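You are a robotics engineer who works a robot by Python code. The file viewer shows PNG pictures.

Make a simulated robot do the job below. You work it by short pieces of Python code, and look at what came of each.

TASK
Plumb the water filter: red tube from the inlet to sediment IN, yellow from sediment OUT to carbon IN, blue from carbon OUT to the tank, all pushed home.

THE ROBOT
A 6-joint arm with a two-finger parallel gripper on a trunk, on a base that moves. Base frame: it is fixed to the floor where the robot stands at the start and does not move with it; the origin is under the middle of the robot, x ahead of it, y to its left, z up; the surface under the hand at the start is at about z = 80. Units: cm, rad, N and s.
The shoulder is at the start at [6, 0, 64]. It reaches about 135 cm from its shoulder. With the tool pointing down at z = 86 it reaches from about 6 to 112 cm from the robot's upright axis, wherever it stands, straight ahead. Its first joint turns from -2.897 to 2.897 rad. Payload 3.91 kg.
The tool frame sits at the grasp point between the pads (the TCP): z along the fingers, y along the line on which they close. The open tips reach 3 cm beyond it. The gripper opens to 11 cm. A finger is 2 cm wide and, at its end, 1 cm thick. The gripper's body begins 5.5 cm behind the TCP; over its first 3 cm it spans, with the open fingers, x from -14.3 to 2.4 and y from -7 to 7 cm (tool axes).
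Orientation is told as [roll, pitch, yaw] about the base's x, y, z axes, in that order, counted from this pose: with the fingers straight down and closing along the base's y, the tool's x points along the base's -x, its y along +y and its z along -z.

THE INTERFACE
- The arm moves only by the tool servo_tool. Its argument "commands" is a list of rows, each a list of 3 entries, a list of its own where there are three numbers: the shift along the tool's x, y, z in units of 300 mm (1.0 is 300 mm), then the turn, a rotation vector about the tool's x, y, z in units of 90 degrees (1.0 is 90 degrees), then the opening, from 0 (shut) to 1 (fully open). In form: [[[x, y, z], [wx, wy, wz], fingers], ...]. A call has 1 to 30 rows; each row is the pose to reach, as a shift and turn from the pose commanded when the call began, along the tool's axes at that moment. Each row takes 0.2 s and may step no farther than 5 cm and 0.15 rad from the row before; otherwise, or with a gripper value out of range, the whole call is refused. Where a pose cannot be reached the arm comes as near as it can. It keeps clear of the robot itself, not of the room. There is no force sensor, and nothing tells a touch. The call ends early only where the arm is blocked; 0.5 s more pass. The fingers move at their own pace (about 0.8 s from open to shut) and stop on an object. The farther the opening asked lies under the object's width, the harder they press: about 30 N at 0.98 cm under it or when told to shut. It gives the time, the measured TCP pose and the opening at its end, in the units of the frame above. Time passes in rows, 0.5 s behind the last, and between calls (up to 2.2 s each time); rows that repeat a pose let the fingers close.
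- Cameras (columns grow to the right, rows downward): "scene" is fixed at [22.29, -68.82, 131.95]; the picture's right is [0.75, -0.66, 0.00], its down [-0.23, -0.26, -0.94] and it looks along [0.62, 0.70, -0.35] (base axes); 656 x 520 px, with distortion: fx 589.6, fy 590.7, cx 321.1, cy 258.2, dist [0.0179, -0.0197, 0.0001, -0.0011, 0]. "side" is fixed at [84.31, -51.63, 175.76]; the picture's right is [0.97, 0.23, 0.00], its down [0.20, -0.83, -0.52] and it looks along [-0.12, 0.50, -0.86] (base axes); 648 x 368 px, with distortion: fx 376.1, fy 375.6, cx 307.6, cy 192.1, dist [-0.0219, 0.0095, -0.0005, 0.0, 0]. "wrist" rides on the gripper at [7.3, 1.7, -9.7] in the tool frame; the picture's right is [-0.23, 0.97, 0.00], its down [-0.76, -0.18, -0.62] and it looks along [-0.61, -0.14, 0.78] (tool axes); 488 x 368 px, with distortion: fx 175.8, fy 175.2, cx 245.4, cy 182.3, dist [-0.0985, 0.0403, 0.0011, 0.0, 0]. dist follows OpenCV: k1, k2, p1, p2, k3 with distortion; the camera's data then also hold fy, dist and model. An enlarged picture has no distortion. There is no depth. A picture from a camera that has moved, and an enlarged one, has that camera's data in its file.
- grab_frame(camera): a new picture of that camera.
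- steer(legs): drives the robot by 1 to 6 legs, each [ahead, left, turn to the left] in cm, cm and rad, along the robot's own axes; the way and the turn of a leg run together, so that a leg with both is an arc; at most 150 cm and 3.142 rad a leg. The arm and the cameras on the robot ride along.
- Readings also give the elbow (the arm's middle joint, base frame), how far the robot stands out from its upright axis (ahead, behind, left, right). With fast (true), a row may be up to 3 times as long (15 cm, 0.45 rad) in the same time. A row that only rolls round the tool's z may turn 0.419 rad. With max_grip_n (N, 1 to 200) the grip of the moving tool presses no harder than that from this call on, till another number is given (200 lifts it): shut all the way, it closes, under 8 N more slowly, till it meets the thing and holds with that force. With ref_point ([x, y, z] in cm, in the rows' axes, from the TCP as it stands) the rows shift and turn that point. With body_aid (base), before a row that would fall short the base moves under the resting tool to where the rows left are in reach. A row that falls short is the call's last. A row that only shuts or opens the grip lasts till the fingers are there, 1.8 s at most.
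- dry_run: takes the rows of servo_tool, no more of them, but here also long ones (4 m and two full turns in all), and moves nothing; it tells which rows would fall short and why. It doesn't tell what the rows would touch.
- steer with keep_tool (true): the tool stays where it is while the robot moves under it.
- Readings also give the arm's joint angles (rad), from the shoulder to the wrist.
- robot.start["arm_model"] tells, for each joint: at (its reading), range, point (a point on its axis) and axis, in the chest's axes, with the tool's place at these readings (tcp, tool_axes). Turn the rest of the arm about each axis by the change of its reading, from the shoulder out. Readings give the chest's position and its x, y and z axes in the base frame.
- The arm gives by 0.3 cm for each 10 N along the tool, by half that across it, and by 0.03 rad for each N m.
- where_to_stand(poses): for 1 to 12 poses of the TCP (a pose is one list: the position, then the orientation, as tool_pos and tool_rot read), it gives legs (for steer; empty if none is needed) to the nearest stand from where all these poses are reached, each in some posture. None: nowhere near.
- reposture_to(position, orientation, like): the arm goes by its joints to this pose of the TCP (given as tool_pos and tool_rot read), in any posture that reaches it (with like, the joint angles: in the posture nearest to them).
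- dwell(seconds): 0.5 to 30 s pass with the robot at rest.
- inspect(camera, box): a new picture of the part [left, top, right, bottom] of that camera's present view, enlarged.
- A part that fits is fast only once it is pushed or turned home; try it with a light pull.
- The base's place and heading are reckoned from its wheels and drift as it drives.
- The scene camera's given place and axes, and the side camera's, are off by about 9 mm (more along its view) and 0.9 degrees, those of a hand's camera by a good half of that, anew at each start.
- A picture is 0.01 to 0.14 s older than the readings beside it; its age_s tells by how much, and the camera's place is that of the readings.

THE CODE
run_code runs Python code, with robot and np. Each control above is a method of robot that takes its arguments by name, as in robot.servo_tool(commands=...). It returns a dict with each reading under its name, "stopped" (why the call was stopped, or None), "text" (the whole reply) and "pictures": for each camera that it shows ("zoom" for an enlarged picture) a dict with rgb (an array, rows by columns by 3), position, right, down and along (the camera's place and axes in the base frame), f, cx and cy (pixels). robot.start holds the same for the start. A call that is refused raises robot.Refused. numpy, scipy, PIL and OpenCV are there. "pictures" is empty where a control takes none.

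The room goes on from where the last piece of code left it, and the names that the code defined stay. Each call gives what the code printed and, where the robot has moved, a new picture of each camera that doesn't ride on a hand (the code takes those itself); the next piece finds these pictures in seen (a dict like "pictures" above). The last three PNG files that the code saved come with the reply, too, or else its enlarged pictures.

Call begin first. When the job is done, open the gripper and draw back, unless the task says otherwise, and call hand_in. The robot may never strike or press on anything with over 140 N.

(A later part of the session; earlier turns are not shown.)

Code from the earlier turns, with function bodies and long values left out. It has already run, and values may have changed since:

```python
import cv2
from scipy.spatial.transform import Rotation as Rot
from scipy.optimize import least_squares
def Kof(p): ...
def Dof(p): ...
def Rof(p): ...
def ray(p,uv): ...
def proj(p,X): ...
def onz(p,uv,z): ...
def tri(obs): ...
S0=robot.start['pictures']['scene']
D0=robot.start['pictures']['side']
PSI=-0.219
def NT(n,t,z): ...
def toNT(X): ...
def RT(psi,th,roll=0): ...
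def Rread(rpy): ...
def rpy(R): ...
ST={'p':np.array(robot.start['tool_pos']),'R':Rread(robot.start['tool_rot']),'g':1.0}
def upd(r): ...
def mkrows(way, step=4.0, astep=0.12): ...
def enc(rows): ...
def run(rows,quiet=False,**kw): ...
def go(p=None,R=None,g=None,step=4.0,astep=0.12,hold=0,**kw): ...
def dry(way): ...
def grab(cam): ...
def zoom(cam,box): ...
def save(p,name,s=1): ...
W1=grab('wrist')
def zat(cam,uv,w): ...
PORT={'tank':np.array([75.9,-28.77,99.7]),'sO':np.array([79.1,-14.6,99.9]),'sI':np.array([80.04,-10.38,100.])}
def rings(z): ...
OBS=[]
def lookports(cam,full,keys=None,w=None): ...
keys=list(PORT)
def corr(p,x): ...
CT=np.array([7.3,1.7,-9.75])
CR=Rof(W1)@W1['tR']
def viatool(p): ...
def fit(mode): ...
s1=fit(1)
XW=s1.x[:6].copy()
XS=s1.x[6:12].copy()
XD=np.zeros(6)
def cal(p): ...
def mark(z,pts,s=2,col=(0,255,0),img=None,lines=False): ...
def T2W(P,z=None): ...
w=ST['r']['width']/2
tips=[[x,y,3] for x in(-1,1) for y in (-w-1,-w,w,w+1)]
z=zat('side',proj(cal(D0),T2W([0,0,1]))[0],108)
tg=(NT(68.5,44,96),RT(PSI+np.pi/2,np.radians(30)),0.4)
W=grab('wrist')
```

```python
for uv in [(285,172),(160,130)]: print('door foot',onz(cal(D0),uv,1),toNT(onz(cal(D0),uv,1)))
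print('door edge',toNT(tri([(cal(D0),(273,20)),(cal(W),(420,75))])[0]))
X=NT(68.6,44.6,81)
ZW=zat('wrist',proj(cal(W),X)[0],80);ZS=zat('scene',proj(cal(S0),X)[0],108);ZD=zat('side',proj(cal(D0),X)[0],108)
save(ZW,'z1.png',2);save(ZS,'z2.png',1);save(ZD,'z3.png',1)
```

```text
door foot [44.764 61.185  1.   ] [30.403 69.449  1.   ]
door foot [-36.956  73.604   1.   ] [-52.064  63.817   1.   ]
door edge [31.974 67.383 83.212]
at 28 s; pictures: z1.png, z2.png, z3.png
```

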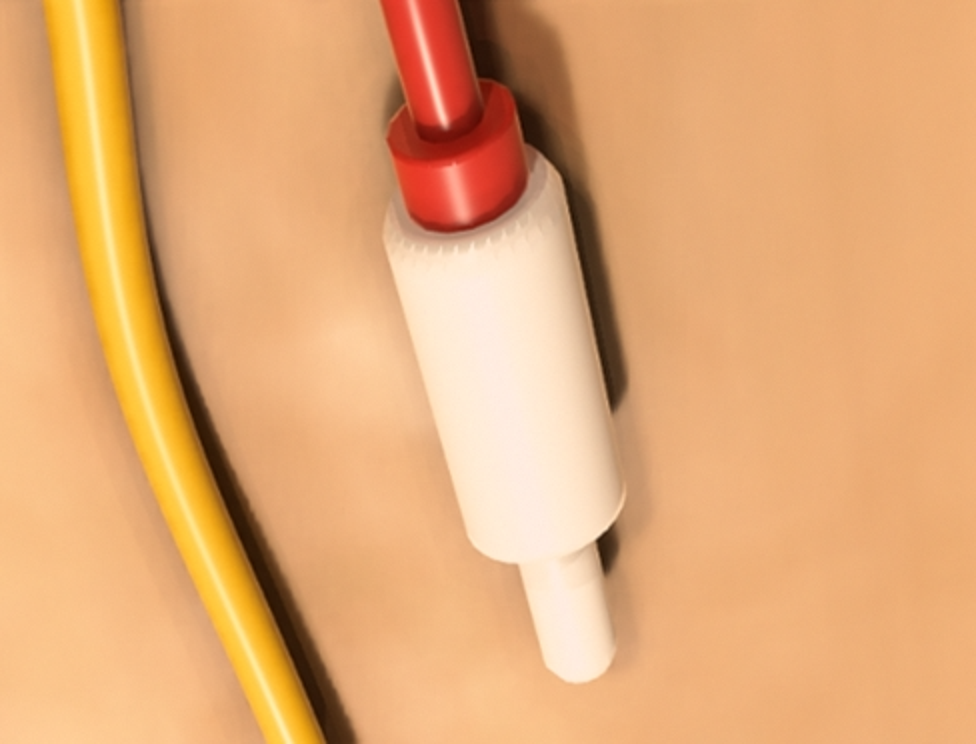

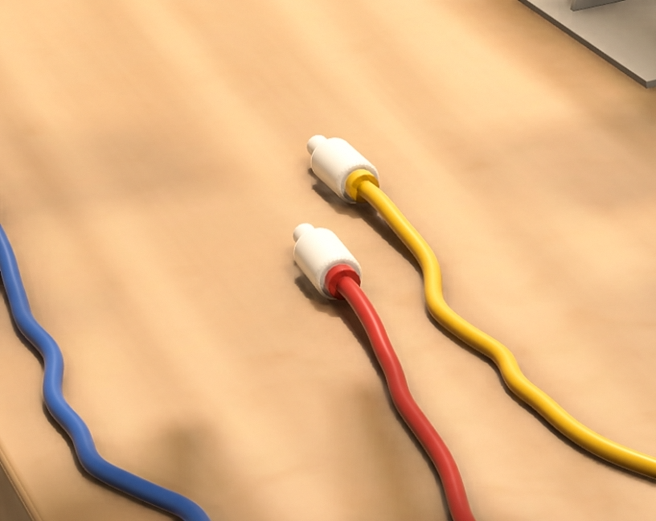

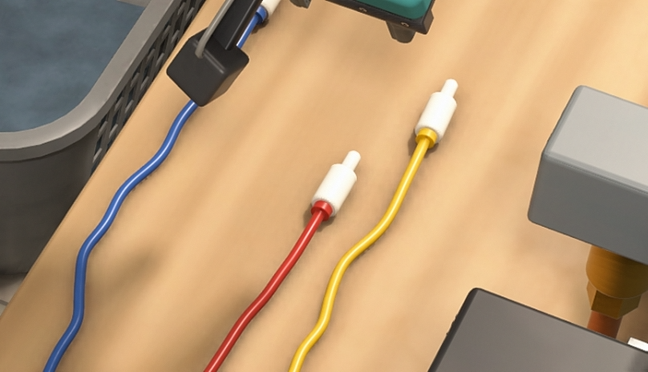

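```python
DIM=dict(rb=0.9,Lb=3.0,rs=0.4,Ls=1.8,rc=0.65,Lc=0.6)
def axis(az,el): return np.array([np.cos(az)*np.cos(el),np.sin(az)*np.cos(el),np.sin(el)])
def circ(c,a,r,n=40):
    u=np.cross(a,[0.01,0.02,1]);u/=np.linalg.norm(u);v=np.cross(a,u);t=np.linspace(0,2*np.pi,n+1)
    return c+r*(np.outer(np.cos(t),u)+np.outer(np.sin(t),v))
def parts(c,a,D=None):
    D=D or DIM;h=D['Lb']/2;b=0.1
    body=np.vstack([circ(c-a*h,a,D['rb']-b),circ(c-a*(h-b),a,D['rb']),circ(c+a*(h-b),a,D['rb']),circ(c+a*h,a,D['rb']-b)])
    stem=np.vstack([circ(c+a*h,a,D['rs']),circ(c+a*(h+D['Ls']-0.12),a,D['rs']),circ(c+a*(h+D['Ls']),a,D['rs']-0.12)])
    col=np.vstack([circ(c-a*h,a,D['rc']),circ(c-a*(h+D['Lc']),a,D['rc'])])
    return body,stem,col
from scipy.spatial import ConvexHull
def sdist(P2,pts):
    e=ConvexHull(P2).equations;return (pts@e[:,:2].T+e[:,2]).max(axis=1)
def whitepts(z,uv0,th=None,vmin=120):
    im=cv2.resize(z['rgb'],None,fx=2,fy=2,interpolation=cv2.INTER_CUBIC).astype(float);im=cv2.GaussianBlur(im,(0,0),1.0)
    th=th or {'wrist':0.72,'scene':0.76,'side':0.78}[z['cam']]
    m=((im[...,2]/(im[...,0]+1)>th)&(im[...,0]>vmin)&(im[...,1]>vmin*0.9)).astype(np.uint8)
    m=cv2.morphologyEx(m,cv2.MORPH_OPEN,np.ones((5,5)))
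    cs,_=cv2.findContours(m,cv2.RETR_EXTERNAL,cv2.CHAIN_APPROX_NONE)
    cs=[c for c in cs if len(c)>60]
    c=max(cs,key=lambda c:cv2.pointPolygonTest(c,(float(uv0[0]*2),float(uv0[1]*2)),True))
    return ((c[::3,0]+.5)/2-.5)
def drawplug(z,c,a,s=2,pts=None,img=None):
    im=cv2.resize(z['rgb'],None,fx=s,fy=s,interpolation=cv2.INTER_CUBIC) if img is None else img
    for P in parts(c,a):
        uv=(proj(cal(z),P)+.5)*s-.5;h=uv[ConvexHull(uv).vertices]
        cv2.polylines(im,[np.round(h*16).astype(np.int32)],True,(0,200,0),1,cv2.LINE_AA,4)
    if pts is not None:
        for u in (pts+.5)*s-.5: cv2.circle(im,(int(round(u[0])),int(round(u[1]))),0,(255,0,255),-1)
    return im
def plugres(z,pts,c,a,D=None):
    cz=cal(z);b,s,col=parts(c,a,D);sc=((c-cz['position'])@cz['along'])/z['f']
    return np.minimum(sdist(proj(cz,b),pts),sdist(proj(cz,s),pts))*sc
X=NT(68.6,44.6,81)
views=[(z,whitepts(z,proj(cal(z),X)[0])) for z in (ZW,ZS)]
def f(x):
    D=dict(DIM,rb=x[4],Lb=x[5],rs=x[6],Ls=x[7])
    return np.concatenate([plugres(z,p,x[:3],axis(x[3],0),D) for z,p in views])
s=least_squares(f,np.r_[X,PSI+np.pi/2,0.9,3,0.4,1.8],loss='soft_l1',f_scale=0.05)
s=least_squares(f,s.x,loss='cauchy',f_scale=0.02)
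print(toNT(s.x[:3]),s.x[3]-PSI,s.x[4:])
DIM.update(rb=s.x[4],Lb=s.x[5],rs=s.x[6],Ls=s.x[7])
for i,(z,p) in enumerate(views): save(drawplug(z,s.x[:3],axis(s.x[3],0),pts=p),f'z{i}.png')
save(drawplug(ZD,s.x[:3],axis(s.x[3],0)),'z2.png')
```

```text
[68.475 35.824 81.326] 1.567888391580709 [ 0.594 19.893  0.288  1.402]
code10:29: RuntimeWarning: invalid value encountered in cast
  cv2.polylines(im,[np.round(h*16).astype(np.int32)],True,(0,200,0),1,cv2.LINE_AA,4)
at 28 s; pictures: z0.png, z1.png, z2.png
```

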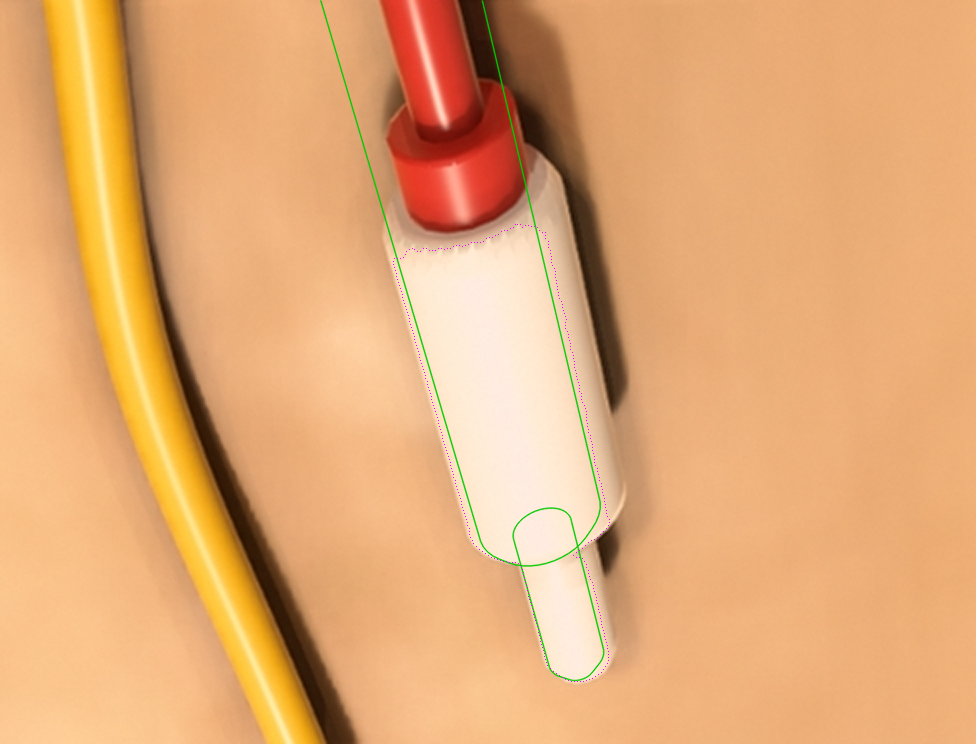

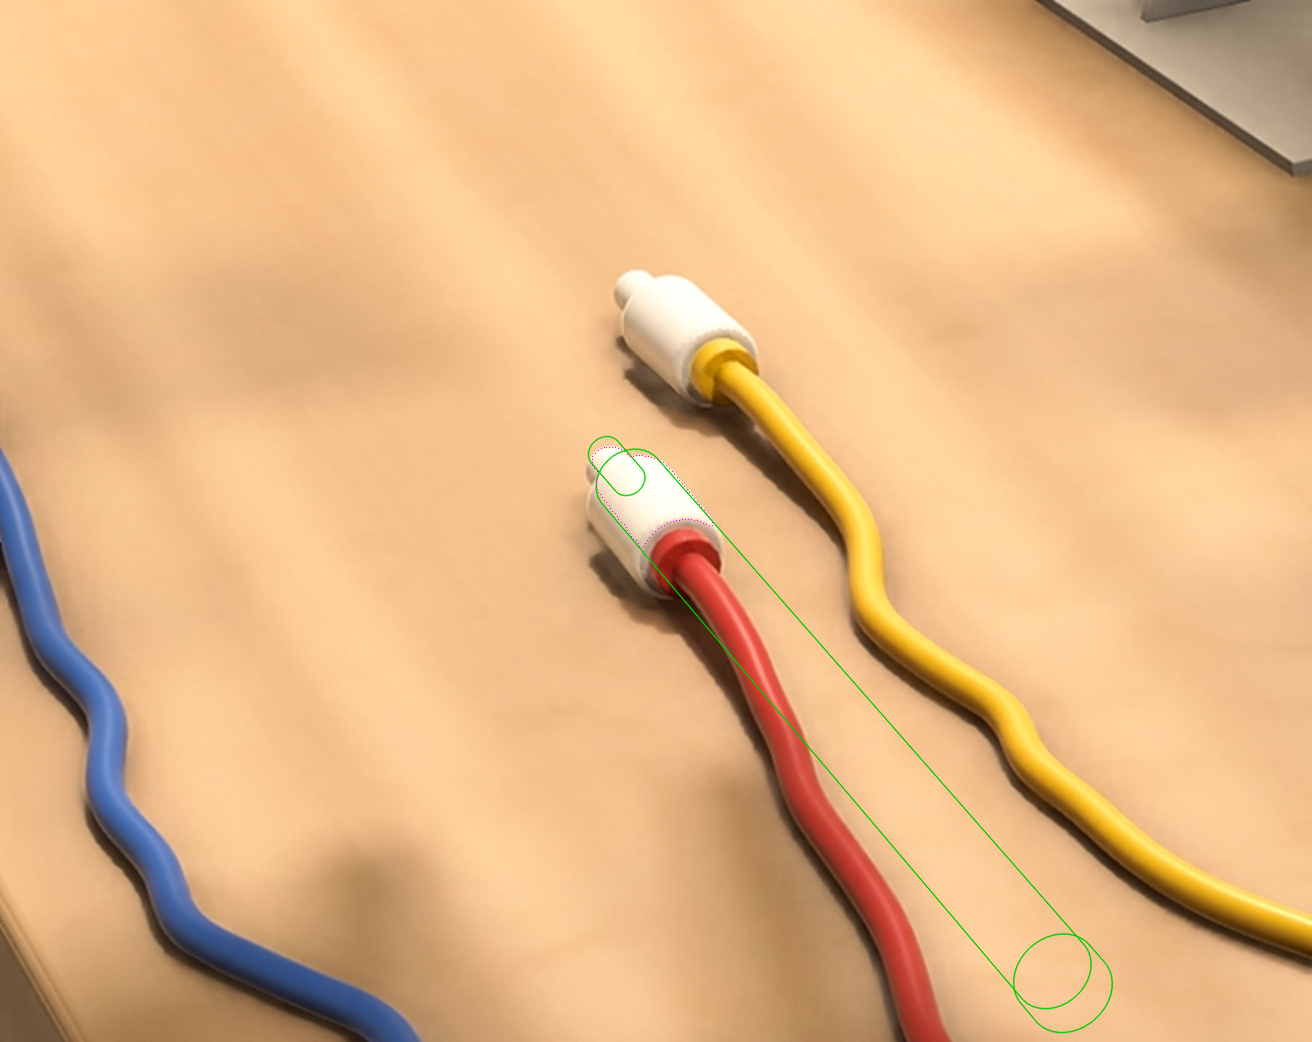

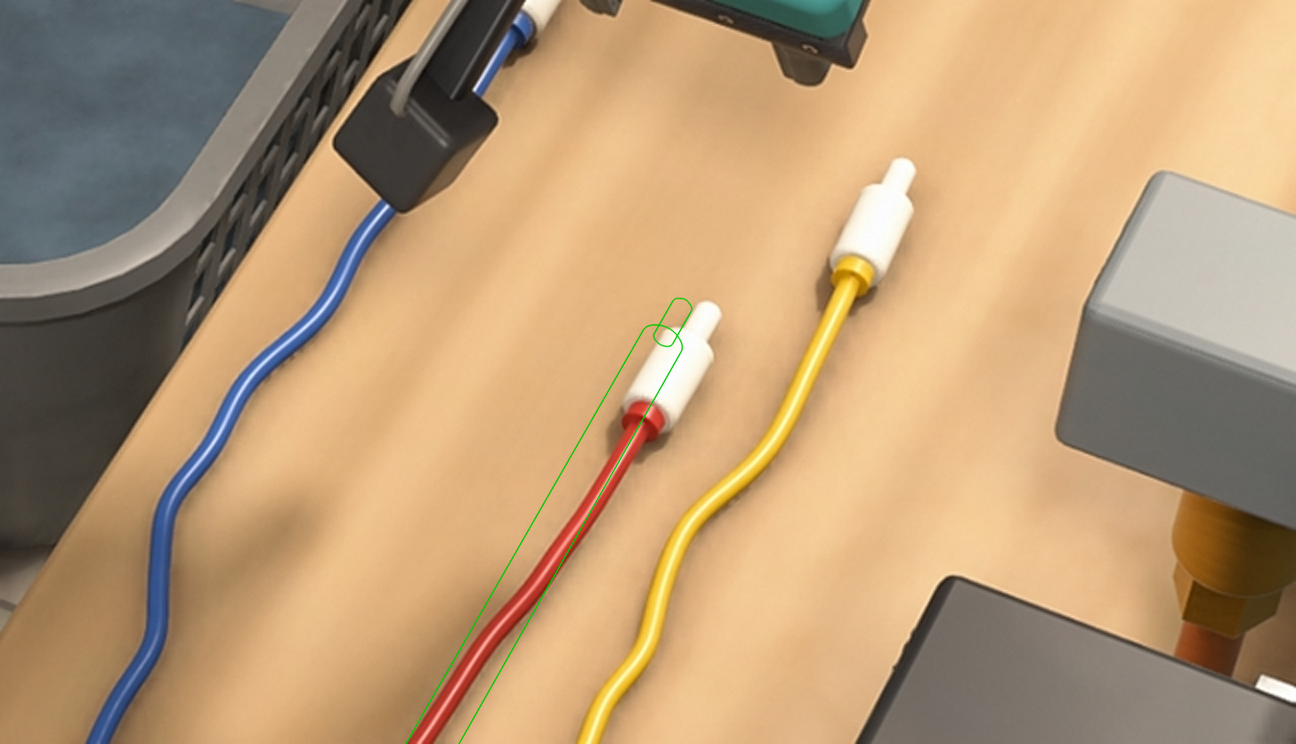

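```python
DIM=dict(rb=0.85,Lb=3.0,rs=0.38,Ls=1.7,rc=0.62,Lc=0.6)
P2=lambda L,s=2:(np.array(L,float)+.5)/s-.5
views=[(ZW,P2([(385,245),(428,400),(468,540),(500,561),(612,524),(626,492),(597,340),(565,185),(540,152),(392,205),(522,570),(543,660),(575,683),(603,674),(616,650),(599,548)])),
(ZS,P2([(586,465),(605,446),(587,508),(645,455),(722,545),(610,555),(665,597),(690,492)]))]
s=least_squares(f,np.r_[X,PSI+np.pi/2,0.9,3,0.4,1.8],loss='soft_l1',f_scale=0.05)
print(toNT(s.x[:3]),s.x[3]-PSI,s.x[4:],s.fun)
DIM.update(rb=s.x[4],Lb=s.x[5],rs=s.x[6],Ls=s.x[7])
from scipy.ndimage import map_coordinates
def edgepts(z,c,a,rng=6,occl=None,D=None):
    cz=cal(z);P=[proj(cz,p) for p in parts(c,a,D)]
    lab=cv2.GaussianBlur(cv2.cvtColor(z['rgb'],cv2.COLOR_RGB2LAB).astype(np.float32),(0,0),0.7)*np.array([0.6,1.5,1.5],np.float32)
    out=[];H,W_=lab.shape[:2]
    for i in (0,1):
        h=P[i][ConvexHull(P[i]).vertices];h=np.vstack([h,h[:1]]);L=np.r_[0,np.cumsum(np.linalg.norm(np.diff(h,axis=0),axis=1))]
        ss=np.arange(0,L[-1],3.0 if i==0 else 2.0);q=np.c_[np.interp(ss,L,h[:,0]),np.interp(ss,L,h[:,1])]
        tg=np.roll(q,-1,0)-np.roll(q,1,0);nr=np.c_[tg[:,1],-tg[:,0]];nr/=np.linalg.norm(nr,axis=1)[:,None]
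        ok=(sdist(P[1-i],q)>2)&(sdist(P[2],q)>2)&(q[:,0]>rng)&(q[:,1]>rng)&(q[:,0]<W_-rng)&(q[:,1]<H-rng)
        for O in occl or []: ok&=sdist(proj(cz,O),q)>3
        ts=np.arange(-rng,rng+.01,0.25)
        for u,n_ in zip(q[ok],nr[ok]):
            xy=u+np.outer(ts,n_);v=np.stack([map_coordinates(lab[...,k],[xy[:,1],xy[:,0]],order=1) for k in range(3)],1)
            g=np.linalg.norm(v[4:]-v[:-4],axis=1)*np.exp(-0.5*(ts[2:-2]/rng)**2);j=np.argmax(g)
            if g[j]>2.5: out.append(xy[j+2])
    return np.array(out)
c,a=s.x[:3],axis(s.x[3],0)
for it in range(3):
    views=[(z,edgepts(z,c,a,rng=4)) for z in (ZW,ZS)]
    s=least_squares(f,s.x,loss='cauchy',f_scale=0.015);c,a=s.x[:3],axis(s.x[3],0)
    DIM.update(rb=s.x[4],Lb=s.x[5],rs=s.x[6],Ls=s.x[7])
    print(toNT(s.x[:3]),s.x[3]-PSI,s.x[4:])
for i,(z,p) in enumerate(views): save(drawplug(z,c,a,pts=p)[:744,200:1000],f'z{i}.png')
```

```text
[68.434 44.557 80.999] 1.5429446013110826 [0.806 2.643 0.349 1.529] [-0.016 -0.016 -0.016 -0.024 -0.     0.009  0.008 -0.005  0.007 -0.034 -0.004  0.012 -0.008  0.031  0.041  0.057 -0.071 -0.009 -0.1   -0.01   0.09   0.004
  0.011  0.066]
[68.419 44.494 81.107] 1.5465725242710586 [0.787 2.615 0.366 1.505]
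[68.417 44.487 81.127] 1.5471389835542912 [0.786 2.608 0.368 1.5  ]
[68.417 44.486 81.125] 1.54726455539218 [0.786 2.611 0.369 1.5  ]
at 28 s; pictures: z0.png, z1.png
```

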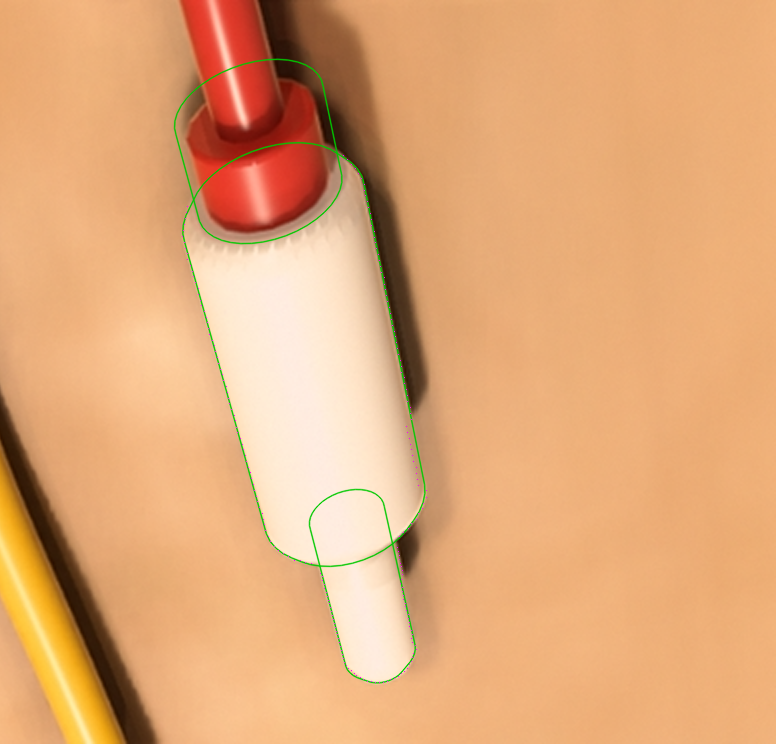

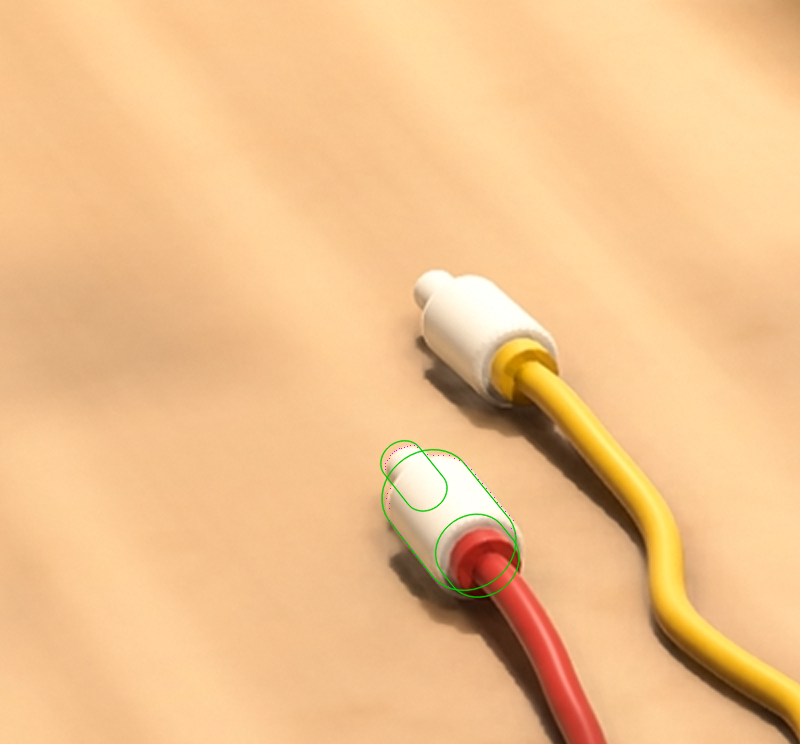

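```python
DIM=dict(rb=0.795,Lb=2.63,rs=0.372,Ls=1.51,rc=0.53,Lc=0.52)
TH=np.radians(30)
def goto(p,R=None,g=None,n=2,tol=0.06,**kw):
    # aim so that the reading comes to p,R
    p=np.array(p,float);R=ST['R'] if R is None else R
    for i in range(n):
        ep=ST['p']-ST['cp'];eR=ST['R']@ST['cR'].T
        if i and np.linalg.norm(ST['p']-p)<tol: break
        go(p-ep,eR.T@R,g,hold=1,quiet=True,**kw)
    print('at',toNT(ST['p']),'miss',toNT(ST['p']-p),Rot.from_matrix(ST['R']@R.T).as_rotvec(),'w',ST['r']['width'],'t',ST['r']['t'])
def grasp_pose(c,az,th=TH,fw=1.45,dz=0.0,roll=0):
    R=RT(az,th,roll);h=3*np.cos(th)+np.sin(th)-0.65
    up=Rot.from_euler('z',az).as_matrix()@Rot.from_euler('x',roll).as_matrix()@np.array([0,0,1.])
    return c-axis(az,0)*fw+up*h+np.array([0,0,dz]),R
def fingers(z,w=None):
    w=(w or z.get('w') or ST['r']['width'])/2;out=[]
    for sg in(-1,1):
        out.append(T2W([[x,sg*y,zz] for x in(-1,1) for y in(w,w+1) for zz in(3,-4)],z))
        out.append(T2W([[x,sg*y,zz] for x in(-1,1) for y in(w,w+1.5) for zz in(0.5,-4)],z))
    return out
def fitplug(zs,c,az,el=0,free_el=False,rngs=(14,8,4,3),zfix=None,occ=True):
    x=np.r_[c,az,el]
    for rg in rngs:
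        vs=[(z,edgepts(z,x[:3],axis(x[3],x[4]),rng=rg,occl=fingers(z) if occ and z['cam']=='wrist' else None)) for z in zs]
        vs=[v for v in vs if len(v[1])]
        def f(y):
            r=[plugres(z,p,y[:3],axis(y[3],y[4])) for z,p in vs]
            return np.concatenate(r+[[(y[4]-el)*(0.01 if free_el else 0.0)],[0 if zfix is None else 0.0]])
        if free_el: x=least_squares(f,x,loss='cauchy',f_scale=0.015 if rg<6 else 0.04).x
        elif zfix is None: x=np.r_[least_squares(lambda y:f(np.r_[y,el]),x[:4],loss='cauchy',f_scale=0.015 if rg<6 else 0.04).x,el]
        else:
            y=least_squares(lambda y:f(np.r_[y[:2],zfix,y[2],el]),x[[0,1,3]],loss='cauchy',f_scale=0.015 if rg<6 else 0.04).x;x=np.r_[y[:2],zfix,y[2],el]
    return x,vs
_zoom=zoom
def zoom(cam,box):
    p=_zoom(cam,box);p['w']=ST['r']['width'];return p
def wz(X,w=80):
    fake=dict(W1,tp=ST['p'],tR=ST['R']);return zat('wrist',proj(cal(fake),X)[0],w)
def sz(X,w=108): return zat('scene',proj(cal(S0),X)[0],w)
def dz_(X,w=108): return zat('side',proj(cal(D0),X)[0],w)
ZW['w']=4.4
c=NT(68.42,44.49,81.0);az=PSI+1.547
p,R=grasp_pose(c,az)
goto(p+[0,0,3],R,g=0.24)
Z2=wz(c,90)
x,vs=fitplug([Z2],c,az);print('single',toNT(x[:3]),x[3]-PSI)
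x,vs=fitplug([ZW,Z2],c,az);print('both',toNT(x[:3]),x[3]-PSI)
save(drawplug(Z2,x[:3],axis(x[3],x[4]),pts=vs[-1][1]),'z1.png')
save(dz_(c),'z2.png')
```

```text
at [68.431 43.147 86.38 ] miss [ 0.045  0.107 -0.068] [-0.001 -0.002 -0.003] w 2.63 t 30.1
single [68.535 44.615 80.849] 1.5478313130219667
both [68.436 44.591 80.937] 1.5475459202607564
at 30 s; pictures: scene, side, z1.png, z2.png
```

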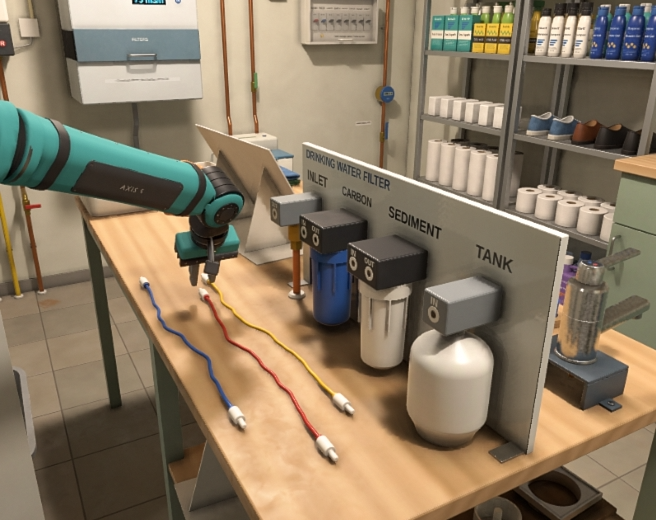

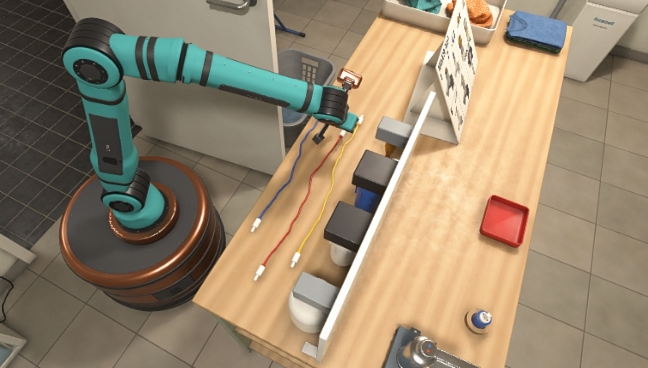

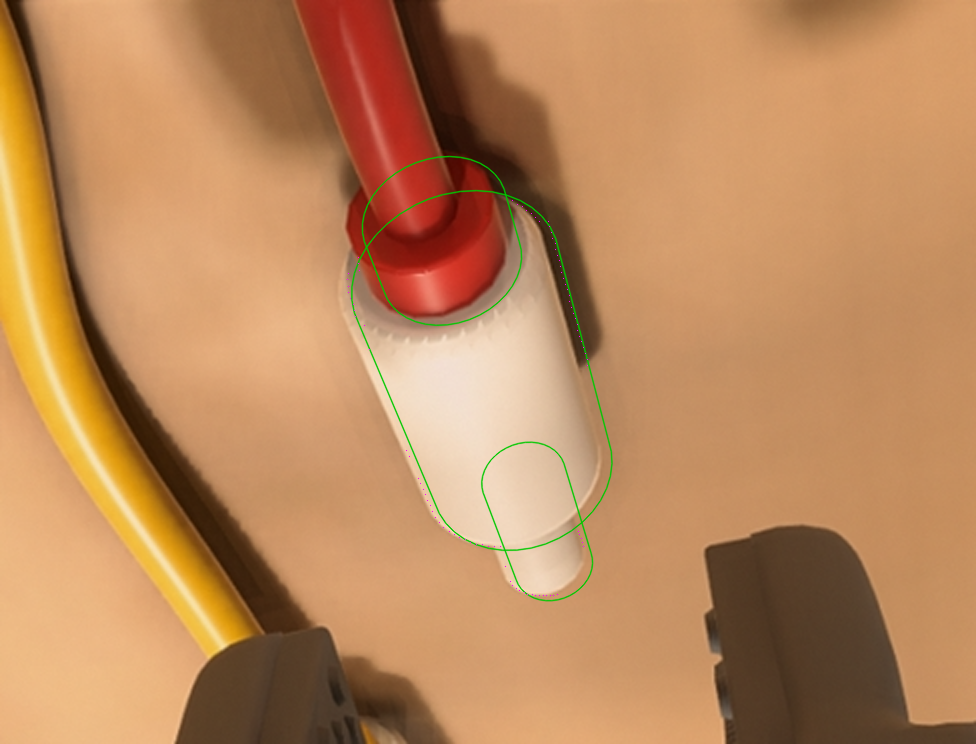

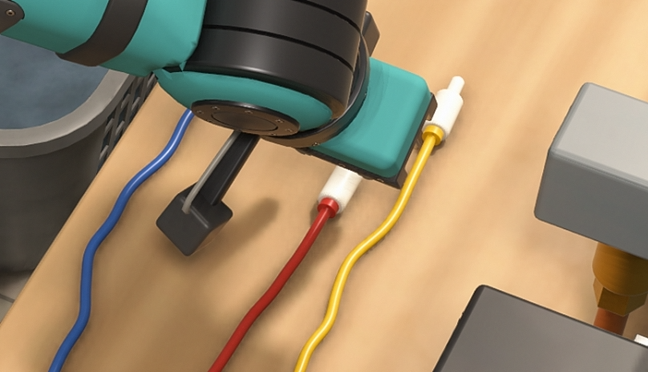

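```python
for uv in [(40,330),(130,500),(235,640)]: print(toNT(onz(cal(Z2),np.array(uv)/2,80.4)))
c=NT(68.5,44.6,80.92);p,R=grasp_pose(c,az)
go(ST['cp']+(p-ST['p']),g=0.22,step=1.0,hold=1)
Z3=wz(c,90)
x,vs=fitplug([Z3],c,az);print('single',toNT(x[:3]),x[3]-PSI,'in tool',ST['R'].T@(x[:3]-ST['p']))
save(drawplug(Z3,x[:3],axis(x[3],x[4]),pts=vs[-1][1]),'z1.png')
save(sz(c),'z2.png',1.5)
```

```text
[71.737 43.41  80.4  ]
[71.976 45.625 80.4  ]
[71.944 48.106 80.4  ]
t 31.4 NT [68.413 43.041 83.37 ] rpy [-0.002, -0.523, 1.324] w 2.43 err [-0.113 -0.003  0.306] [ 0.    -0.004 -0.004] q [-0.25, 0.229, 0.0, 1.784, 0.574, 0.941, -1.375]
single [68.456 44.502 80.808] 1.5500478165659983 in tool [0.013 0.003 2.95 ]
at 31 s; pictures: scene, side, z1.png, z2.png
```

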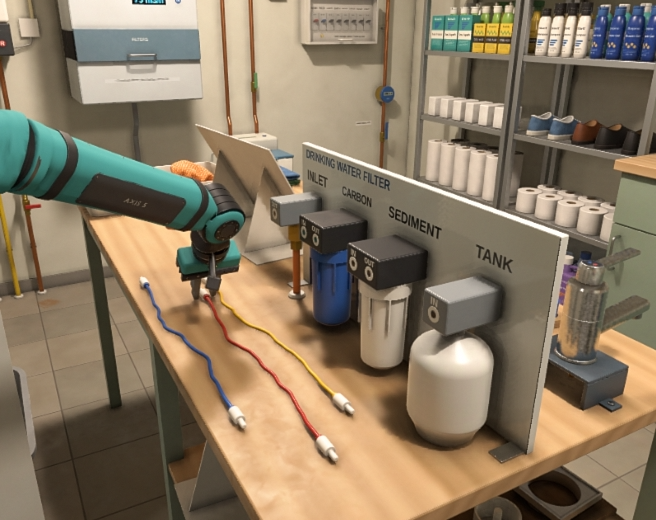

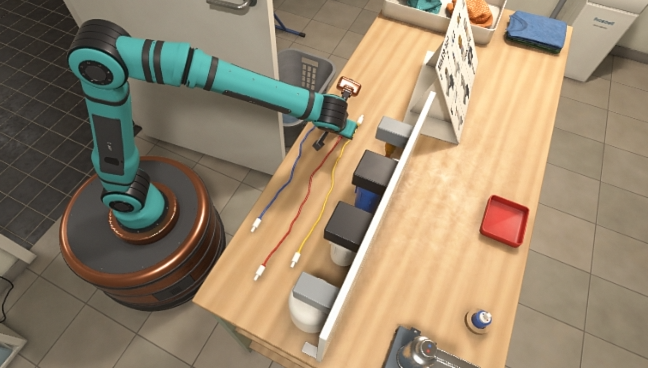

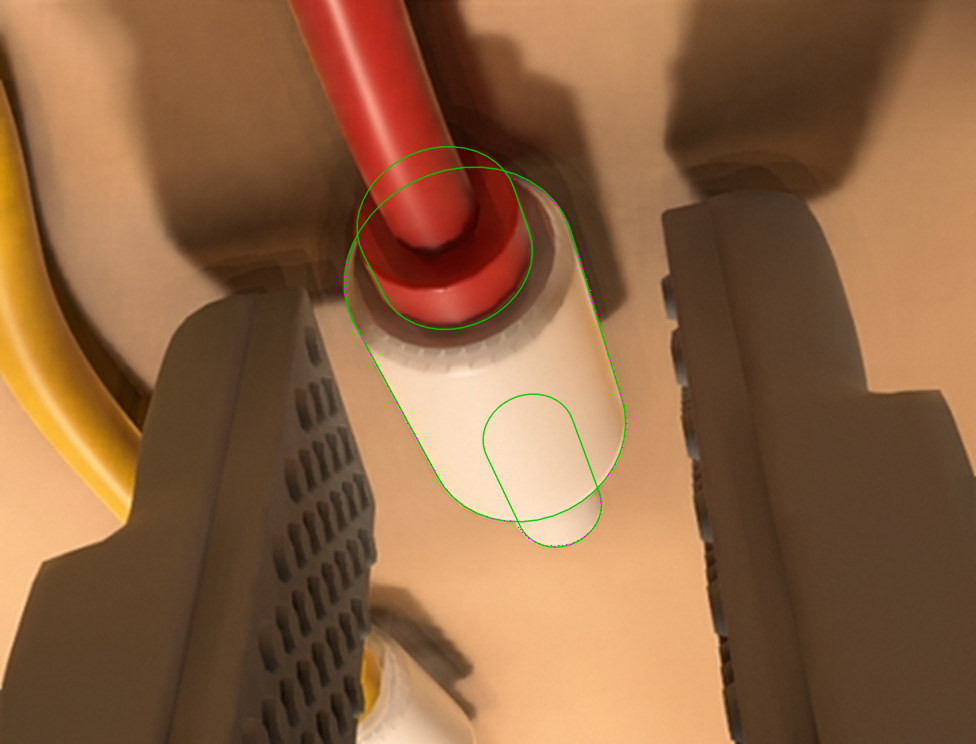

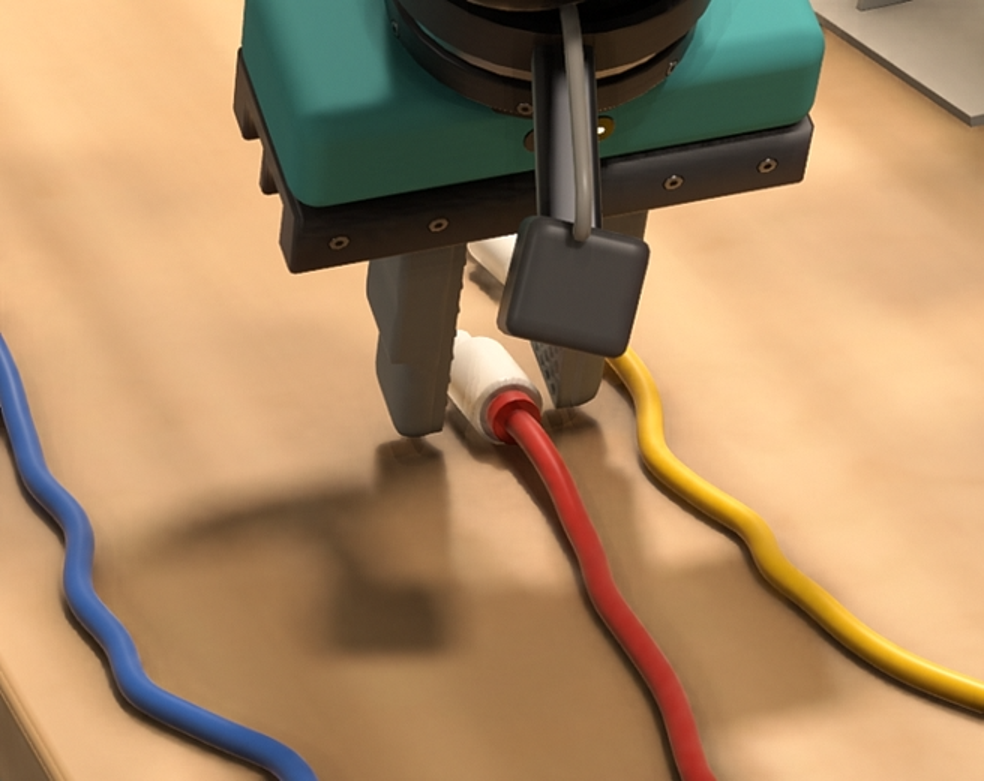

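```python
go(ST['cp']+[0,0,-0.2],hold=1)
go(g=0.0,hold=3)
Z3=wz(c,90)
x,vs=fitplug([Z3],c,az,free_el=True);print('closed',toNT(x[:3]),x[3]-PSI,x[4],'in tool',ST['R'].T@(x[:3]-ST['p']))
ct=ST['R'].T@(x[:3]-ST['p'])
go(ST['cp']+[0,0,3],step=1,hold=1)
Z4=wz(T2W(ct),90)
x,vs=fitplug([Z4],T2W(ct),az,free_el=True);print('lifted',toNT(x[:3]),x[3]-PSI,x[4],'in tool',ST['R'].T@(x[:3]-ST['p']))
save(drawplug(Z4,x[:3],axis(x[3],x[4]),pts=vs[-1][1]),'z1.png')
save(sz(c+[0,0,2],160),'z2.png',1.5)
```

```text
t 31.8 NT [68.413 43.041 83.12 ] rpy [-0.002, -0.523, 1.324] w 2.43 err [-0.113 -0.003  0.256] [ 0.    -0.004 -0.004] q [-0.25, 0.23, 0.0, 1.784, 0.576, 0.939, -1.377]
t 33.0 NT [68.427 43.024 83.12 ] rpy [-0.001, -0.523, 1.324] w 1.38 err [-0.103 -0.023  0.256] [ 0.001 -0.003 -0.003] q [-0.25, 0.23, 0.0, 1.784, 0.574, 0.941, -1.377]
closed [68.476 44.154 80.841] 1.592871209186679 0.04004551230611145 in tool [ 0.158 -0.015  2.54 ]
t 34.1 NT [68.35 43.14 86.08] rpy [-0.001, -0.522, 1.325] w 1.38 err [-0.153  0.107  0.216] [-0.    -0.003 -0.002] q [-0.251, 0.215, 0.0, 1.751, 0.555, 0.983, -1.342]
lifted [68.386 44.158 83.868] 1.595530725869598 0.032309186348394074 in tool [ 0.219 -0.006  2.425]
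at 34 s; pictures: scene, side, z1.png, z2.png
```

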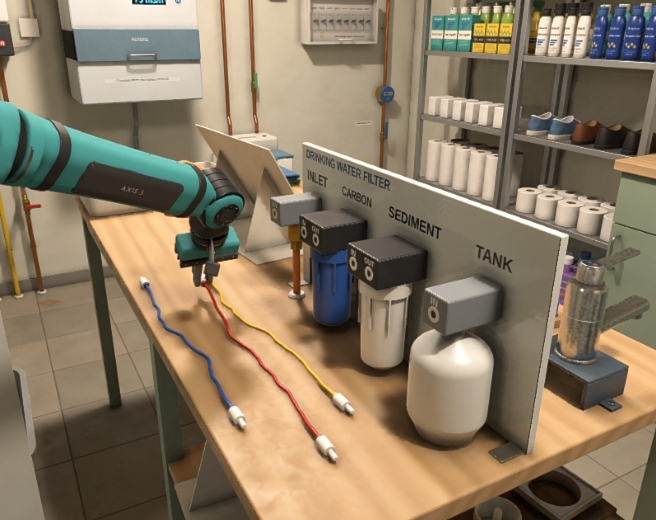

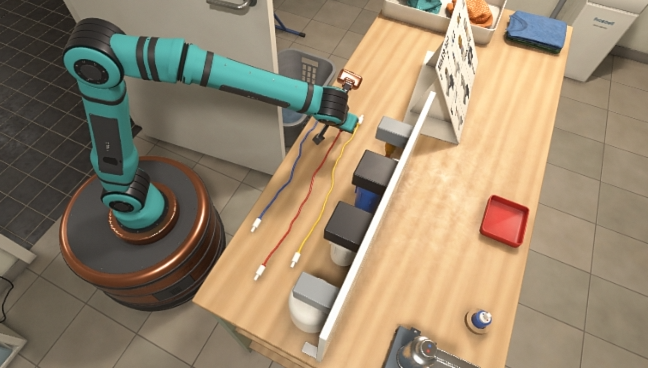

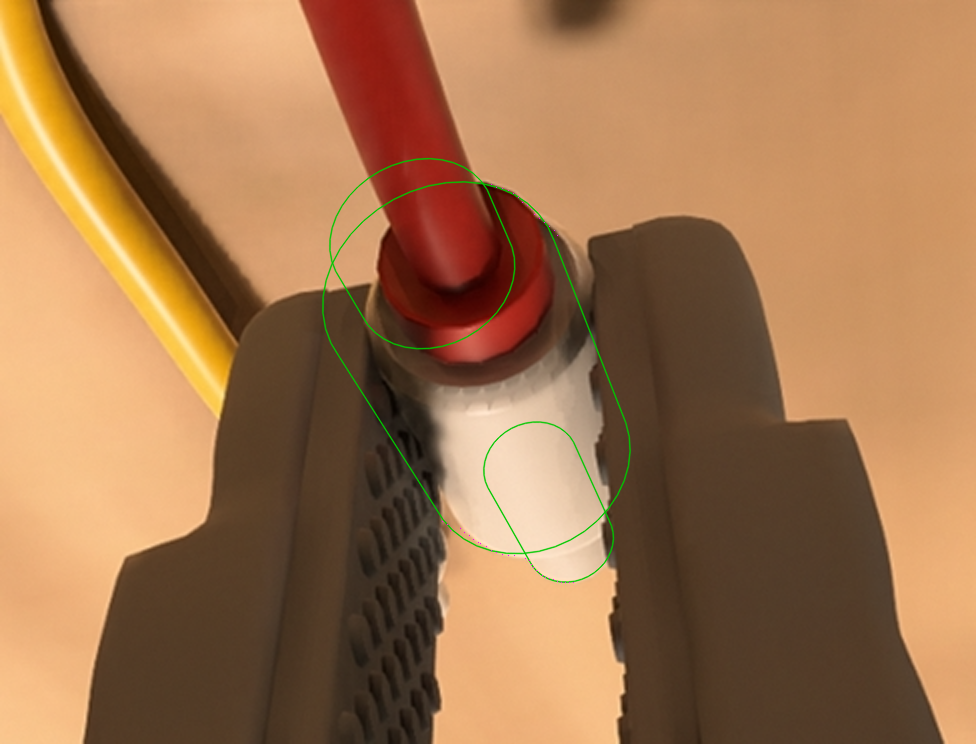

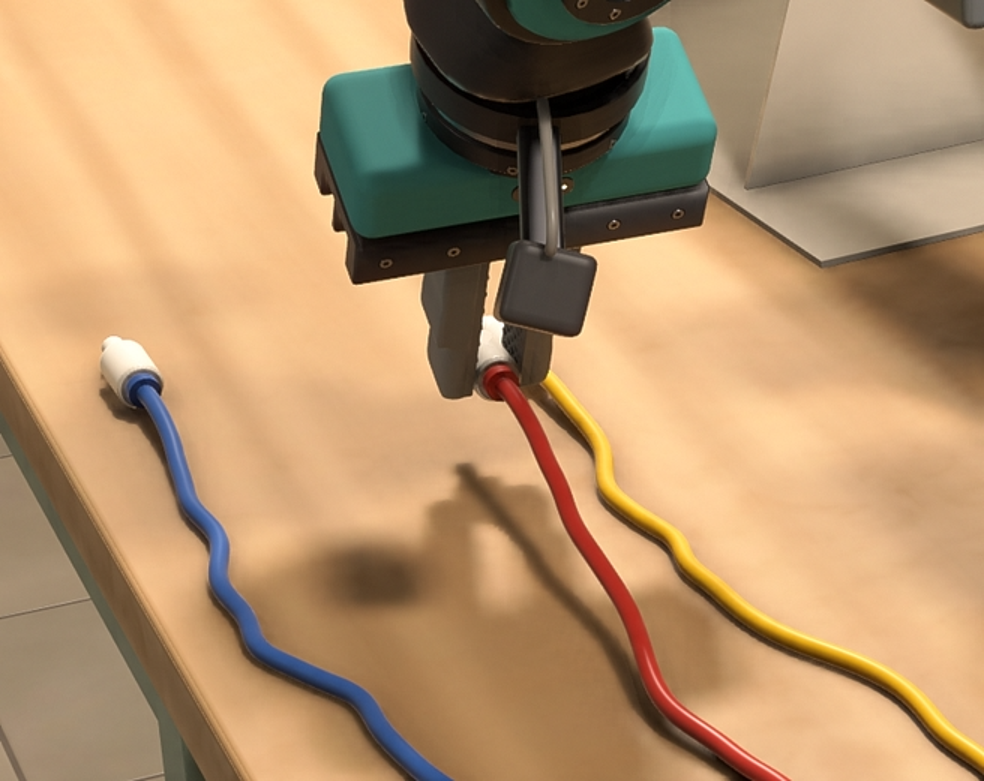

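```python
RI=RT(PSI,TH)
NV=NT(1,0,0);TV=NT(0,1,0);ZV=np.array([0,0,1.])
CT0=np.array([0.1,0,2.72]);AT0=np.array([-np.cos(TH),0,np.sin(TH)])
def tip_tool(ct,at): return ct+at*(DIM['Lb']/2+DIM['Ls'])
pt=PORT['in']-NV*4-RI@tip_tool(CT0,AT0)
print(toNT(pt))
run(mkrows([(NT(68.5,39,95),RT(PSI+1.2,TH),0),(NT(70,36.6,100.5),RT(PSI+0.3,TH),0)],step=1.5,astep=0.07))
goto(pt,RI,step=1.0,astep=0.06)
ZS=sz(T2W(tip_tool(CT0,AT0))+NV*1);ZW=wz(T2W(tip_tool(CT0,AT0)),90);ZD=dz_(T2W(tip_tool(CT0,AT0)))
save(drawplug(ZS,T2W(CT0),ST['R']@AT0),'z1.png');save(drawplug(ZW,T2W(CT0),ST['R']@AT0),'z2.png');save(ZD,'z3.png')
```

```text
[ 73.07   36.565 100.818]
t 38.6 NT [ 69.949  36.601 100.76 ] rpy [-0.001, -0.525, 0.083] w 1.38 err [-0.05   0.012  0.26 ] [-0.001 -0.001  0.001] q [-0.319, 0.056, 0.0, 1.674, -0.154, 0.902, 0.302]
at [ 73.168  36.59  100.78 ] miss [ 0.098  0.025 -0.038] [ 0.    -0.004 -0.004] w 1.38 t 41.2
at 41 s; pictures: scene, side, z1.png, z2.png, z3.png
```

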